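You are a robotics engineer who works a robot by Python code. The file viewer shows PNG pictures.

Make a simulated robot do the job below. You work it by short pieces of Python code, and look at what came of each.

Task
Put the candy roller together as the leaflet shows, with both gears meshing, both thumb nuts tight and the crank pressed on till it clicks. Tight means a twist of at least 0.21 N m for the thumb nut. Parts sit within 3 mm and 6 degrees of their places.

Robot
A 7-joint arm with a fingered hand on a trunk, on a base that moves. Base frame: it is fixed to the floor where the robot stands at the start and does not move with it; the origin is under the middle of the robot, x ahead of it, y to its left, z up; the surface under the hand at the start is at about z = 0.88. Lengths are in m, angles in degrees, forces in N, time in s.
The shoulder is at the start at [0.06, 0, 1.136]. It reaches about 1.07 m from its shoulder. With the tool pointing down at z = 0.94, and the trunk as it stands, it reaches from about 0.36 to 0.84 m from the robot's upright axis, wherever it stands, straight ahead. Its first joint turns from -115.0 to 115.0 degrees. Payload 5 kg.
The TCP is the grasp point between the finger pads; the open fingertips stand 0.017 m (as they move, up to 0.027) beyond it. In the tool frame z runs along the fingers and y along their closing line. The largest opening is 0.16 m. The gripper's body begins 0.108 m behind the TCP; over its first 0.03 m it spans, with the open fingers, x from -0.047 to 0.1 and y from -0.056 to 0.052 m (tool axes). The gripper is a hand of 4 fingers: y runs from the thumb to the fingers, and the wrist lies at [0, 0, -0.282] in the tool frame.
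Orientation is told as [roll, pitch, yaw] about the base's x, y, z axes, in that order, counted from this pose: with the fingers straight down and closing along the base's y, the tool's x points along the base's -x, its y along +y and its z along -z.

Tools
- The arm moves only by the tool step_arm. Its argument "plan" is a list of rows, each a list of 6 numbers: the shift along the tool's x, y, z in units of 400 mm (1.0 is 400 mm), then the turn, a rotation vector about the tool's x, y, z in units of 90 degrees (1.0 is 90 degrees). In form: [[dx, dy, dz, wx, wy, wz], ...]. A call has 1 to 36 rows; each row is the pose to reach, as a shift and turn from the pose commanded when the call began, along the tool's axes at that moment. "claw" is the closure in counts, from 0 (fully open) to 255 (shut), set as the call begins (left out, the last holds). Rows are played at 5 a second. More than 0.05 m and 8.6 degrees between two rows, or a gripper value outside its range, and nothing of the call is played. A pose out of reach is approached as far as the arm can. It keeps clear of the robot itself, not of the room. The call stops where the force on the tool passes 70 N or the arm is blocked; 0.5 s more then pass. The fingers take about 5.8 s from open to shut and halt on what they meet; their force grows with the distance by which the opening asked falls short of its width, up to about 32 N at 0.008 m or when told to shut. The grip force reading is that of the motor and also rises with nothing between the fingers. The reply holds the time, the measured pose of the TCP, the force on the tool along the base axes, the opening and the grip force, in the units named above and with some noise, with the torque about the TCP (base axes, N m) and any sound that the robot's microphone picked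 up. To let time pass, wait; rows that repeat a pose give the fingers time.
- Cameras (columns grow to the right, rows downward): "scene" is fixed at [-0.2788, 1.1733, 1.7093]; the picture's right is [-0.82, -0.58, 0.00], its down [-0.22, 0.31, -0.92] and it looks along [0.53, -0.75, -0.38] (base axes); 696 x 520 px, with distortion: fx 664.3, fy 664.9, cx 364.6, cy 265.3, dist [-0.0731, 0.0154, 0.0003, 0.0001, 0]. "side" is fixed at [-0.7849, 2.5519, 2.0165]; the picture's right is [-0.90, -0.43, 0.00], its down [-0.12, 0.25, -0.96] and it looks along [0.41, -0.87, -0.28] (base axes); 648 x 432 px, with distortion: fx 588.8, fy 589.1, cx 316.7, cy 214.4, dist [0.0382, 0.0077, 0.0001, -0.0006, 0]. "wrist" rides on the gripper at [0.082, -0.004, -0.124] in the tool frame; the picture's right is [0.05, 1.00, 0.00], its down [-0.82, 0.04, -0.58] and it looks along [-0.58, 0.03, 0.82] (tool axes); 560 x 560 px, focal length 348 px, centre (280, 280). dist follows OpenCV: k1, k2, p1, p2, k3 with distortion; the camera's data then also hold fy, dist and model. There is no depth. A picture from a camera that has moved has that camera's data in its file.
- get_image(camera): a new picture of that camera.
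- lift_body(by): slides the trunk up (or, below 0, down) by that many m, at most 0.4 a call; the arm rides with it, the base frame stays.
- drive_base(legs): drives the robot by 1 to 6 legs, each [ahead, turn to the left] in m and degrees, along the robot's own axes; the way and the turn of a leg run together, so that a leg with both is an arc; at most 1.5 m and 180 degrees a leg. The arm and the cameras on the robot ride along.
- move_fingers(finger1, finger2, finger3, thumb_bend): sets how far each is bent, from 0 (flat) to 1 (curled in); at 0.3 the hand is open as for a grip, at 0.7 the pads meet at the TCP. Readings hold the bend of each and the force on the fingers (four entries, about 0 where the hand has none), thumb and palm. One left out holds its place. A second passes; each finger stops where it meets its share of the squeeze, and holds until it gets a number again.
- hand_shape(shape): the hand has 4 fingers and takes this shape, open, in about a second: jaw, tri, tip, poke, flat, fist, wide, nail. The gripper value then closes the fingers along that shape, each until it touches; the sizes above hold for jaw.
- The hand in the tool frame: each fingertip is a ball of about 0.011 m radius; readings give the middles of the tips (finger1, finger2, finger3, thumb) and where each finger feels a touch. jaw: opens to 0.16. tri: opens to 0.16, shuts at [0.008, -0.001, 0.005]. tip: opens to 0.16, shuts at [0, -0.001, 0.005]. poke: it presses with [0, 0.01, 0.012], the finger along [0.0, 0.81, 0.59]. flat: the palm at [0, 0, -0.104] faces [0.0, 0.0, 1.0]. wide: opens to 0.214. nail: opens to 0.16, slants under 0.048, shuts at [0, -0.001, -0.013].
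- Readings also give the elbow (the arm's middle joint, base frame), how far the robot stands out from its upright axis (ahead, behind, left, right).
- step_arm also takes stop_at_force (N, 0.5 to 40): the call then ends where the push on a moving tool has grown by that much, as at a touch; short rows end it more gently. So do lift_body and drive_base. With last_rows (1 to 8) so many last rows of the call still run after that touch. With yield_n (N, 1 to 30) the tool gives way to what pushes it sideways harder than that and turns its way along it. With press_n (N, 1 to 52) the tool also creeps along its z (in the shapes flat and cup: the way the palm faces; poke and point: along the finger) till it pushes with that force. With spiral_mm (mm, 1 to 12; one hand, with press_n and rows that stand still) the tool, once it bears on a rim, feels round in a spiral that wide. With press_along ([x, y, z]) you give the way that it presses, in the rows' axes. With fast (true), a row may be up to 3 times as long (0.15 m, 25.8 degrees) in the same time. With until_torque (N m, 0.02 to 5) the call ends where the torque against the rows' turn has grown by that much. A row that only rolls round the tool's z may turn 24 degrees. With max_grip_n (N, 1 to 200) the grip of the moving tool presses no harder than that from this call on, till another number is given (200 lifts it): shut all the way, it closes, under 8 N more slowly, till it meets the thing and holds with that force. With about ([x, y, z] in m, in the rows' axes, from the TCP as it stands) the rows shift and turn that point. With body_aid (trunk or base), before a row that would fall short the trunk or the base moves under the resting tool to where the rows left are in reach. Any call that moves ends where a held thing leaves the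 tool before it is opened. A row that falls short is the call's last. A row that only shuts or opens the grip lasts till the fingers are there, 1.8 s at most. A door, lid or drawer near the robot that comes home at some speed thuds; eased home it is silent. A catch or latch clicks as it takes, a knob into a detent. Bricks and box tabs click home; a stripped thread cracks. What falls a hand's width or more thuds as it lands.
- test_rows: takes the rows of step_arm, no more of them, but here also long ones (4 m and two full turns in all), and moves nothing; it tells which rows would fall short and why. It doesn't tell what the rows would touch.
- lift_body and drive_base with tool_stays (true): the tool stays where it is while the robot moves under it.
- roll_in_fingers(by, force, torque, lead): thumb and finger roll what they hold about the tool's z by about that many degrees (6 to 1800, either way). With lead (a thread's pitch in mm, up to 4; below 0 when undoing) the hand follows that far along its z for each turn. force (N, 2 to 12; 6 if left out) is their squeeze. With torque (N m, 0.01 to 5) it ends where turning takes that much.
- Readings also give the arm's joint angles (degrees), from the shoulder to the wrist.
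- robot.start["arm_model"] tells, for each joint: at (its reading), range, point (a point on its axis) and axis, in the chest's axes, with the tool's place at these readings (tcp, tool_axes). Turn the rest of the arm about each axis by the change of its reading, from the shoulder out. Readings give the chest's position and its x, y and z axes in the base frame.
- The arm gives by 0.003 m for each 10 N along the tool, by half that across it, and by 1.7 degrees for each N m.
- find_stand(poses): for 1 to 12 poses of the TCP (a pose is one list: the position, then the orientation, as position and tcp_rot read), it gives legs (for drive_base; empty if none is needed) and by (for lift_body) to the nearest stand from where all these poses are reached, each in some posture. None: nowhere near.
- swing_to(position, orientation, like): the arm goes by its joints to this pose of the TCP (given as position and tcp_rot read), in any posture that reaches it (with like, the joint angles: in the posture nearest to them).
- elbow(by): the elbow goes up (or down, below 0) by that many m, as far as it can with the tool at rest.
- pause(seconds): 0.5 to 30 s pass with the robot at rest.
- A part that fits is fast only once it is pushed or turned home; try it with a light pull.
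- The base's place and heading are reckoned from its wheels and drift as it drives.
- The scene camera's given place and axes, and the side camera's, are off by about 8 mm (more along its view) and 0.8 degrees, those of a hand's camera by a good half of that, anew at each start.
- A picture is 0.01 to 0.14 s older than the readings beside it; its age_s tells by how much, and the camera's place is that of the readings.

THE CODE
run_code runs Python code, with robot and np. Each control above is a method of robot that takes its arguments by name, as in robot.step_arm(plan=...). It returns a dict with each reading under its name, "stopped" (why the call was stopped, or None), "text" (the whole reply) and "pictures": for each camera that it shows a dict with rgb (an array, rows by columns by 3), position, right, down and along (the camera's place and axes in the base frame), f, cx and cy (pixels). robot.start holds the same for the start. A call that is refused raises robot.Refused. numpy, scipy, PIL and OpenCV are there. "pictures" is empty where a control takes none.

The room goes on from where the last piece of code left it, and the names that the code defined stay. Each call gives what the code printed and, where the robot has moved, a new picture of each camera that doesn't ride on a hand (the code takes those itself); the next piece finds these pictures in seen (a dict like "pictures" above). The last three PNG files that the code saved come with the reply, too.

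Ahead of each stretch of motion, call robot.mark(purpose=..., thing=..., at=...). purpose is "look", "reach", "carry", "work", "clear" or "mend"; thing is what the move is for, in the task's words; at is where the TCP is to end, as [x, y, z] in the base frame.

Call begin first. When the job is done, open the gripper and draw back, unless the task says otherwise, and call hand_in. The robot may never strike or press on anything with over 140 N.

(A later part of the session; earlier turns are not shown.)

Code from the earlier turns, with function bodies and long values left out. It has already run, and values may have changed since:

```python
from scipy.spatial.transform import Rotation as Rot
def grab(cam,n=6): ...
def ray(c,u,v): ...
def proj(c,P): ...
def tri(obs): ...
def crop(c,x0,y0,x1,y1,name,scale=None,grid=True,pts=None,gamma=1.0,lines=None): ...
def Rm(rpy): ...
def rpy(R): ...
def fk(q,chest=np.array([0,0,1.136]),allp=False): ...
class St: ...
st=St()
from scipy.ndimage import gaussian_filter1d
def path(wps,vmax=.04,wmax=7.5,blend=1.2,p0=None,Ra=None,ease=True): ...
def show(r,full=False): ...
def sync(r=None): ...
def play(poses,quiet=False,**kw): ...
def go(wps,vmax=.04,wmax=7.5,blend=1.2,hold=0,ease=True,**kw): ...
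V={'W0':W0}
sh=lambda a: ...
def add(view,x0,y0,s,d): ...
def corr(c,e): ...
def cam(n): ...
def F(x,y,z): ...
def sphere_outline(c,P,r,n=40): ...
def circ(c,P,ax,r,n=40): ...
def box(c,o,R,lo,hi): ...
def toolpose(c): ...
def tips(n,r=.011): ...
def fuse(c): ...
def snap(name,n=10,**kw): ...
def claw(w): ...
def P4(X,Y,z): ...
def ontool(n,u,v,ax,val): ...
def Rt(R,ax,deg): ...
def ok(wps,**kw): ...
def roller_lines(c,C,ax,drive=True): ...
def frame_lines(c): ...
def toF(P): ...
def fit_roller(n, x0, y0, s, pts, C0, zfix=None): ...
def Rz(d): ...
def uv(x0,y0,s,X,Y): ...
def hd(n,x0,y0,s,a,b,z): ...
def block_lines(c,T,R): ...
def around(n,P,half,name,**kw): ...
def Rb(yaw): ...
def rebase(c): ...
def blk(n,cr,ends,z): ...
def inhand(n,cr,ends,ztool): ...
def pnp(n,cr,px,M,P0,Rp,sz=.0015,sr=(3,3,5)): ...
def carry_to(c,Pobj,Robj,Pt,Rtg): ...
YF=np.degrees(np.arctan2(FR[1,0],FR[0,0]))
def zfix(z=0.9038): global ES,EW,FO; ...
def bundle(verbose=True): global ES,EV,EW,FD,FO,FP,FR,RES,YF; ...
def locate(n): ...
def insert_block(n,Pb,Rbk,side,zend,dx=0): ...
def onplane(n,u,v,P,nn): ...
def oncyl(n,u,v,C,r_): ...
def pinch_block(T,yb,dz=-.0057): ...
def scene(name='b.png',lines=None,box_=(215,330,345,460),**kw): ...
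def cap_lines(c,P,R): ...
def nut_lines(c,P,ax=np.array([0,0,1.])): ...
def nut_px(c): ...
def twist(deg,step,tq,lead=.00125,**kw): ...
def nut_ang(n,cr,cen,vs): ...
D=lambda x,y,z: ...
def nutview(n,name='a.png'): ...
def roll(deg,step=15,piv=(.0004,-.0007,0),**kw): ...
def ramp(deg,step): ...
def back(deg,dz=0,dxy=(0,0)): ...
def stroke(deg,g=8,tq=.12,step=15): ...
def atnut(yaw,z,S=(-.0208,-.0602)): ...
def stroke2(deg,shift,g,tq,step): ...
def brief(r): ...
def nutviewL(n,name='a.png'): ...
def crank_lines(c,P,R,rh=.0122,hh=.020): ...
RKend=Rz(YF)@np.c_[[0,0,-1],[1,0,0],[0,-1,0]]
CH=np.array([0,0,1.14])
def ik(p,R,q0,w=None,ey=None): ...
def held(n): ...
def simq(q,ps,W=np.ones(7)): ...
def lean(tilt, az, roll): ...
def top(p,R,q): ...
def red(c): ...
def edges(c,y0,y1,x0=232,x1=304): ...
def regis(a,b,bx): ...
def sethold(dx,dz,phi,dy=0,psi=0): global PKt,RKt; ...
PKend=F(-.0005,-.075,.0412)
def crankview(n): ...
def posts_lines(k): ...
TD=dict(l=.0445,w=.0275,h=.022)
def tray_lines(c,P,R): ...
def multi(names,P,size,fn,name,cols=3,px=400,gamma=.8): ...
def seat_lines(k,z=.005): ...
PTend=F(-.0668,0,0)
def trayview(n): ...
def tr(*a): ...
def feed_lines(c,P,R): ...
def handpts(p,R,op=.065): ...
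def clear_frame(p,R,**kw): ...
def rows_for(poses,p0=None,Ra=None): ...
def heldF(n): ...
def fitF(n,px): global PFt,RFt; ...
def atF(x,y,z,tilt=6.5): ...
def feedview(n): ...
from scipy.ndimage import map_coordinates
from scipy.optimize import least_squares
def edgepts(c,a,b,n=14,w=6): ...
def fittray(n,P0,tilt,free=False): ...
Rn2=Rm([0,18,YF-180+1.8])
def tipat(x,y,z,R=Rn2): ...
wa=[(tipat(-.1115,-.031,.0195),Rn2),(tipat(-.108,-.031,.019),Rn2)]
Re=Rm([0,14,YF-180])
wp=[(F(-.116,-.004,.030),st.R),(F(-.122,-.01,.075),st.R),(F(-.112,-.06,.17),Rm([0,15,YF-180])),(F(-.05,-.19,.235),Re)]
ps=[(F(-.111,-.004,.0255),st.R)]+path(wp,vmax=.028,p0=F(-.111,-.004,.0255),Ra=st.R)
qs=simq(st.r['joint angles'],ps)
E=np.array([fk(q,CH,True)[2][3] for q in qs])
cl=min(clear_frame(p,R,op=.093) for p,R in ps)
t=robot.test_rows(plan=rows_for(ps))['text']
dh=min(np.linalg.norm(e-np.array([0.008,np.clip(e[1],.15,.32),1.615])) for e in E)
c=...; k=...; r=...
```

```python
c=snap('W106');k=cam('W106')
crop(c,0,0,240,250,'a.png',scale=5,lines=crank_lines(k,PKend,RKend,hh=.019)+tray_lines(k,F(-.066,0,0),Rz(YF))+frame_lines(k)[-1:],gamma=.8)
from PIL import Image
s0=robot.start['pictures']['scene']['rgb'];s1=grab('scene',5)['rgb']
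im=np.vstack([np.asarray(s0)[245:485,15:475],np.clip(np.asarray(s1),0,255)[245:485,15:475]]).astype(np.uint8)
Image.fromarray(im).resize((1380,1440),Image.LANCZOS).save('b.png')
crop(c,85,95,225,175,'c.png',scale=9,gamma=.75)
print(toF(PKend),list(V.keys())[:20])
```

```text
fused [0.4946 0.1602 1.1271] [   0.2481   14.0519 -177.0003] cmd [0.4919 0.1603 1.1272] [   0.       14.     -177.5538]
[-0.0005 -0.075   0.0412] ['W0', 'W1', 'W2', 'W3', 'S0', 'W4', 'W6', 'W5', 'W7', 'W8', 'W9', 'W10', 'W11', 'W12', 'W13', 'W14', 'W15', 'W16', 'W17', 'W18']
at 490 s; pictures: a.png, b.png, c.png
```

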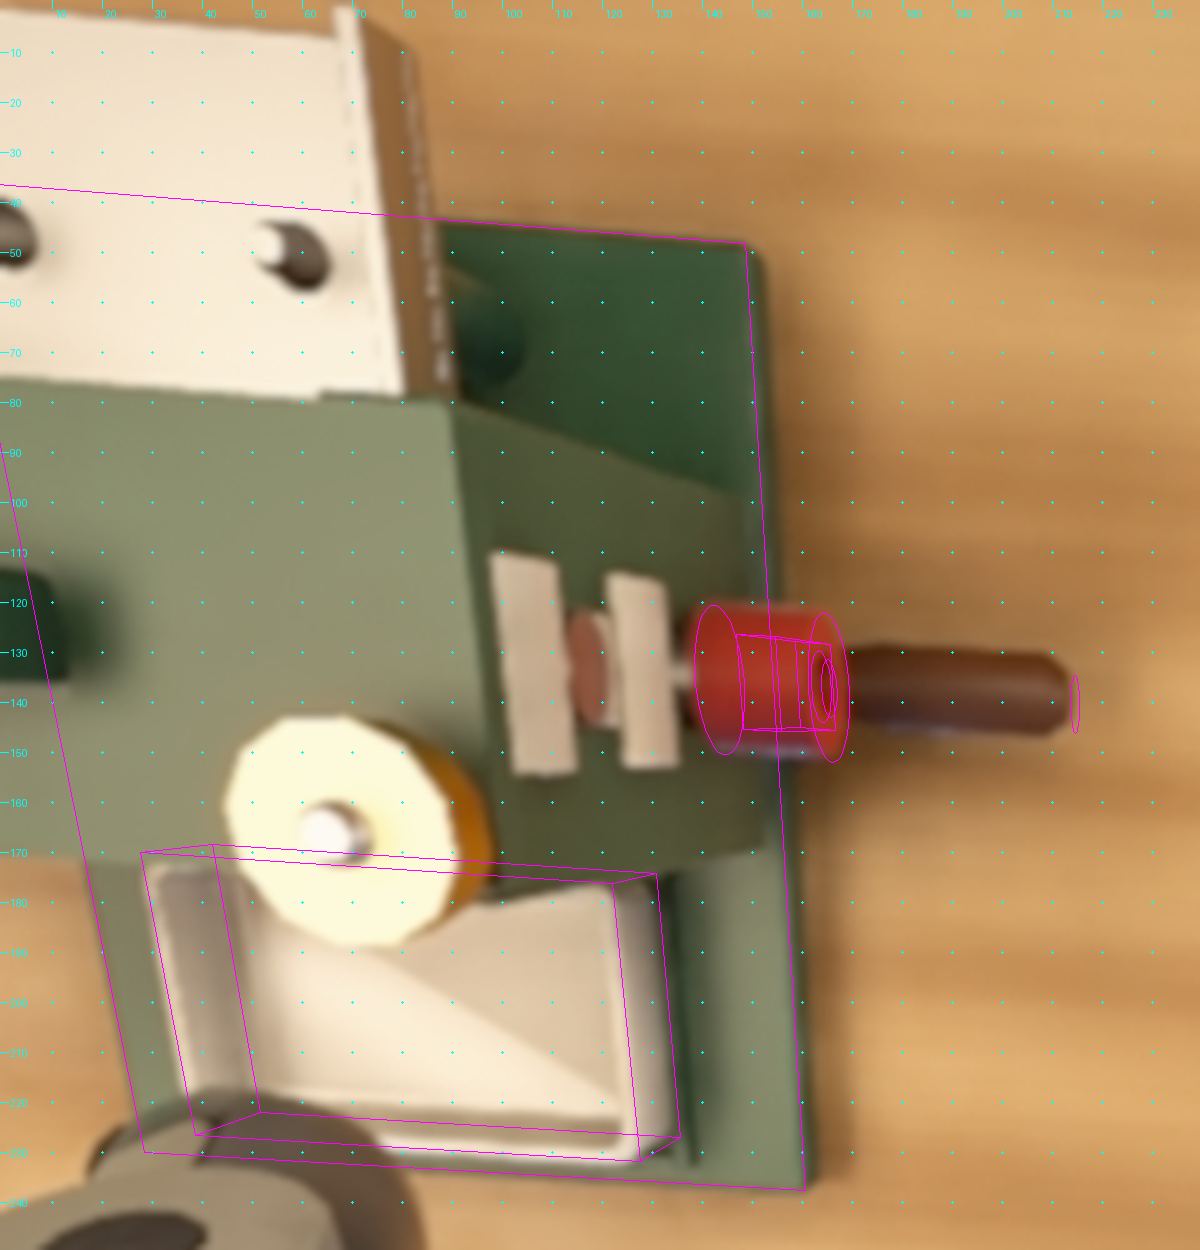

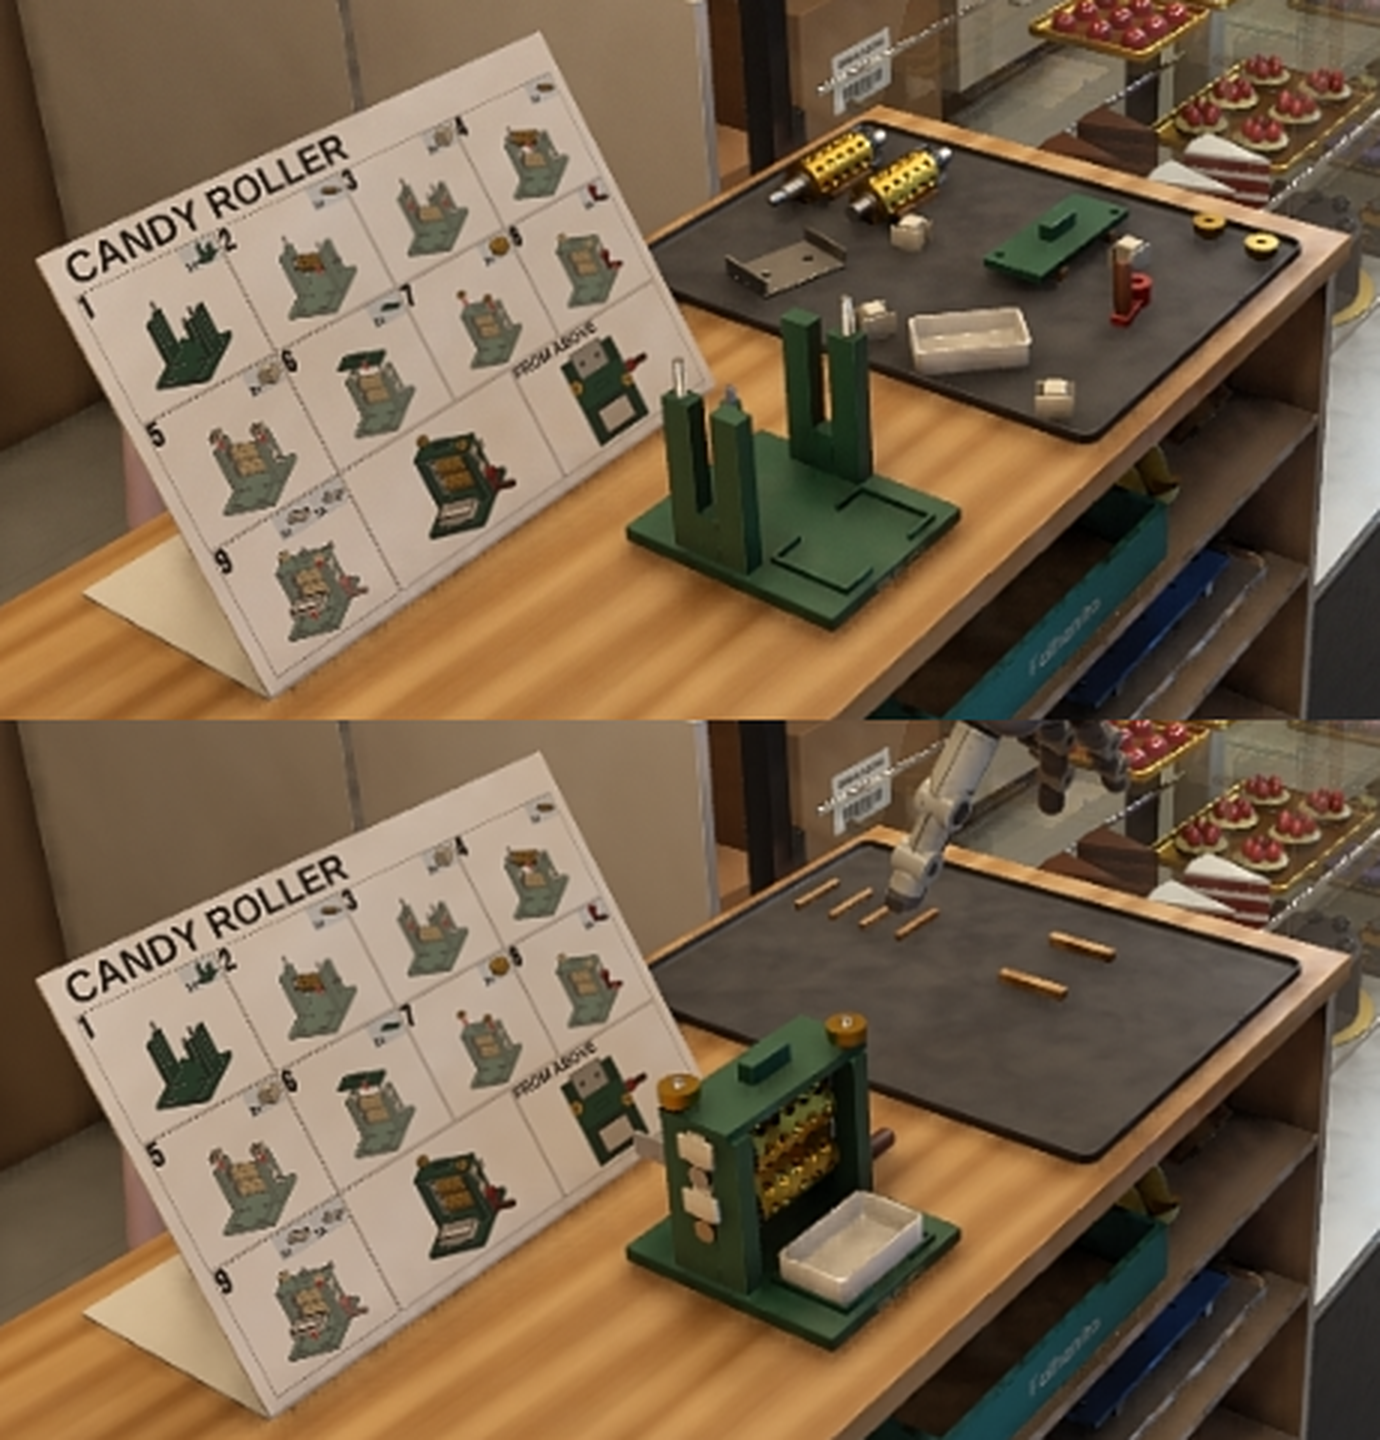

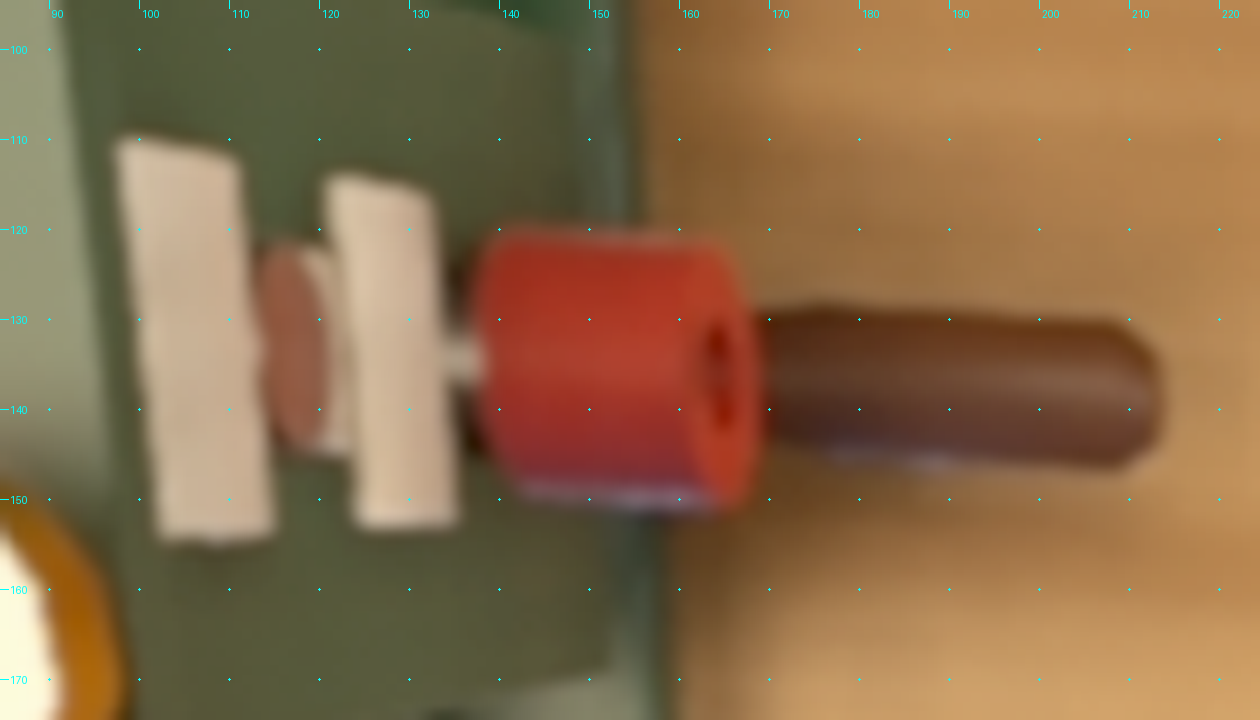

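Request:
hand_in()

```text
Handed in.
```

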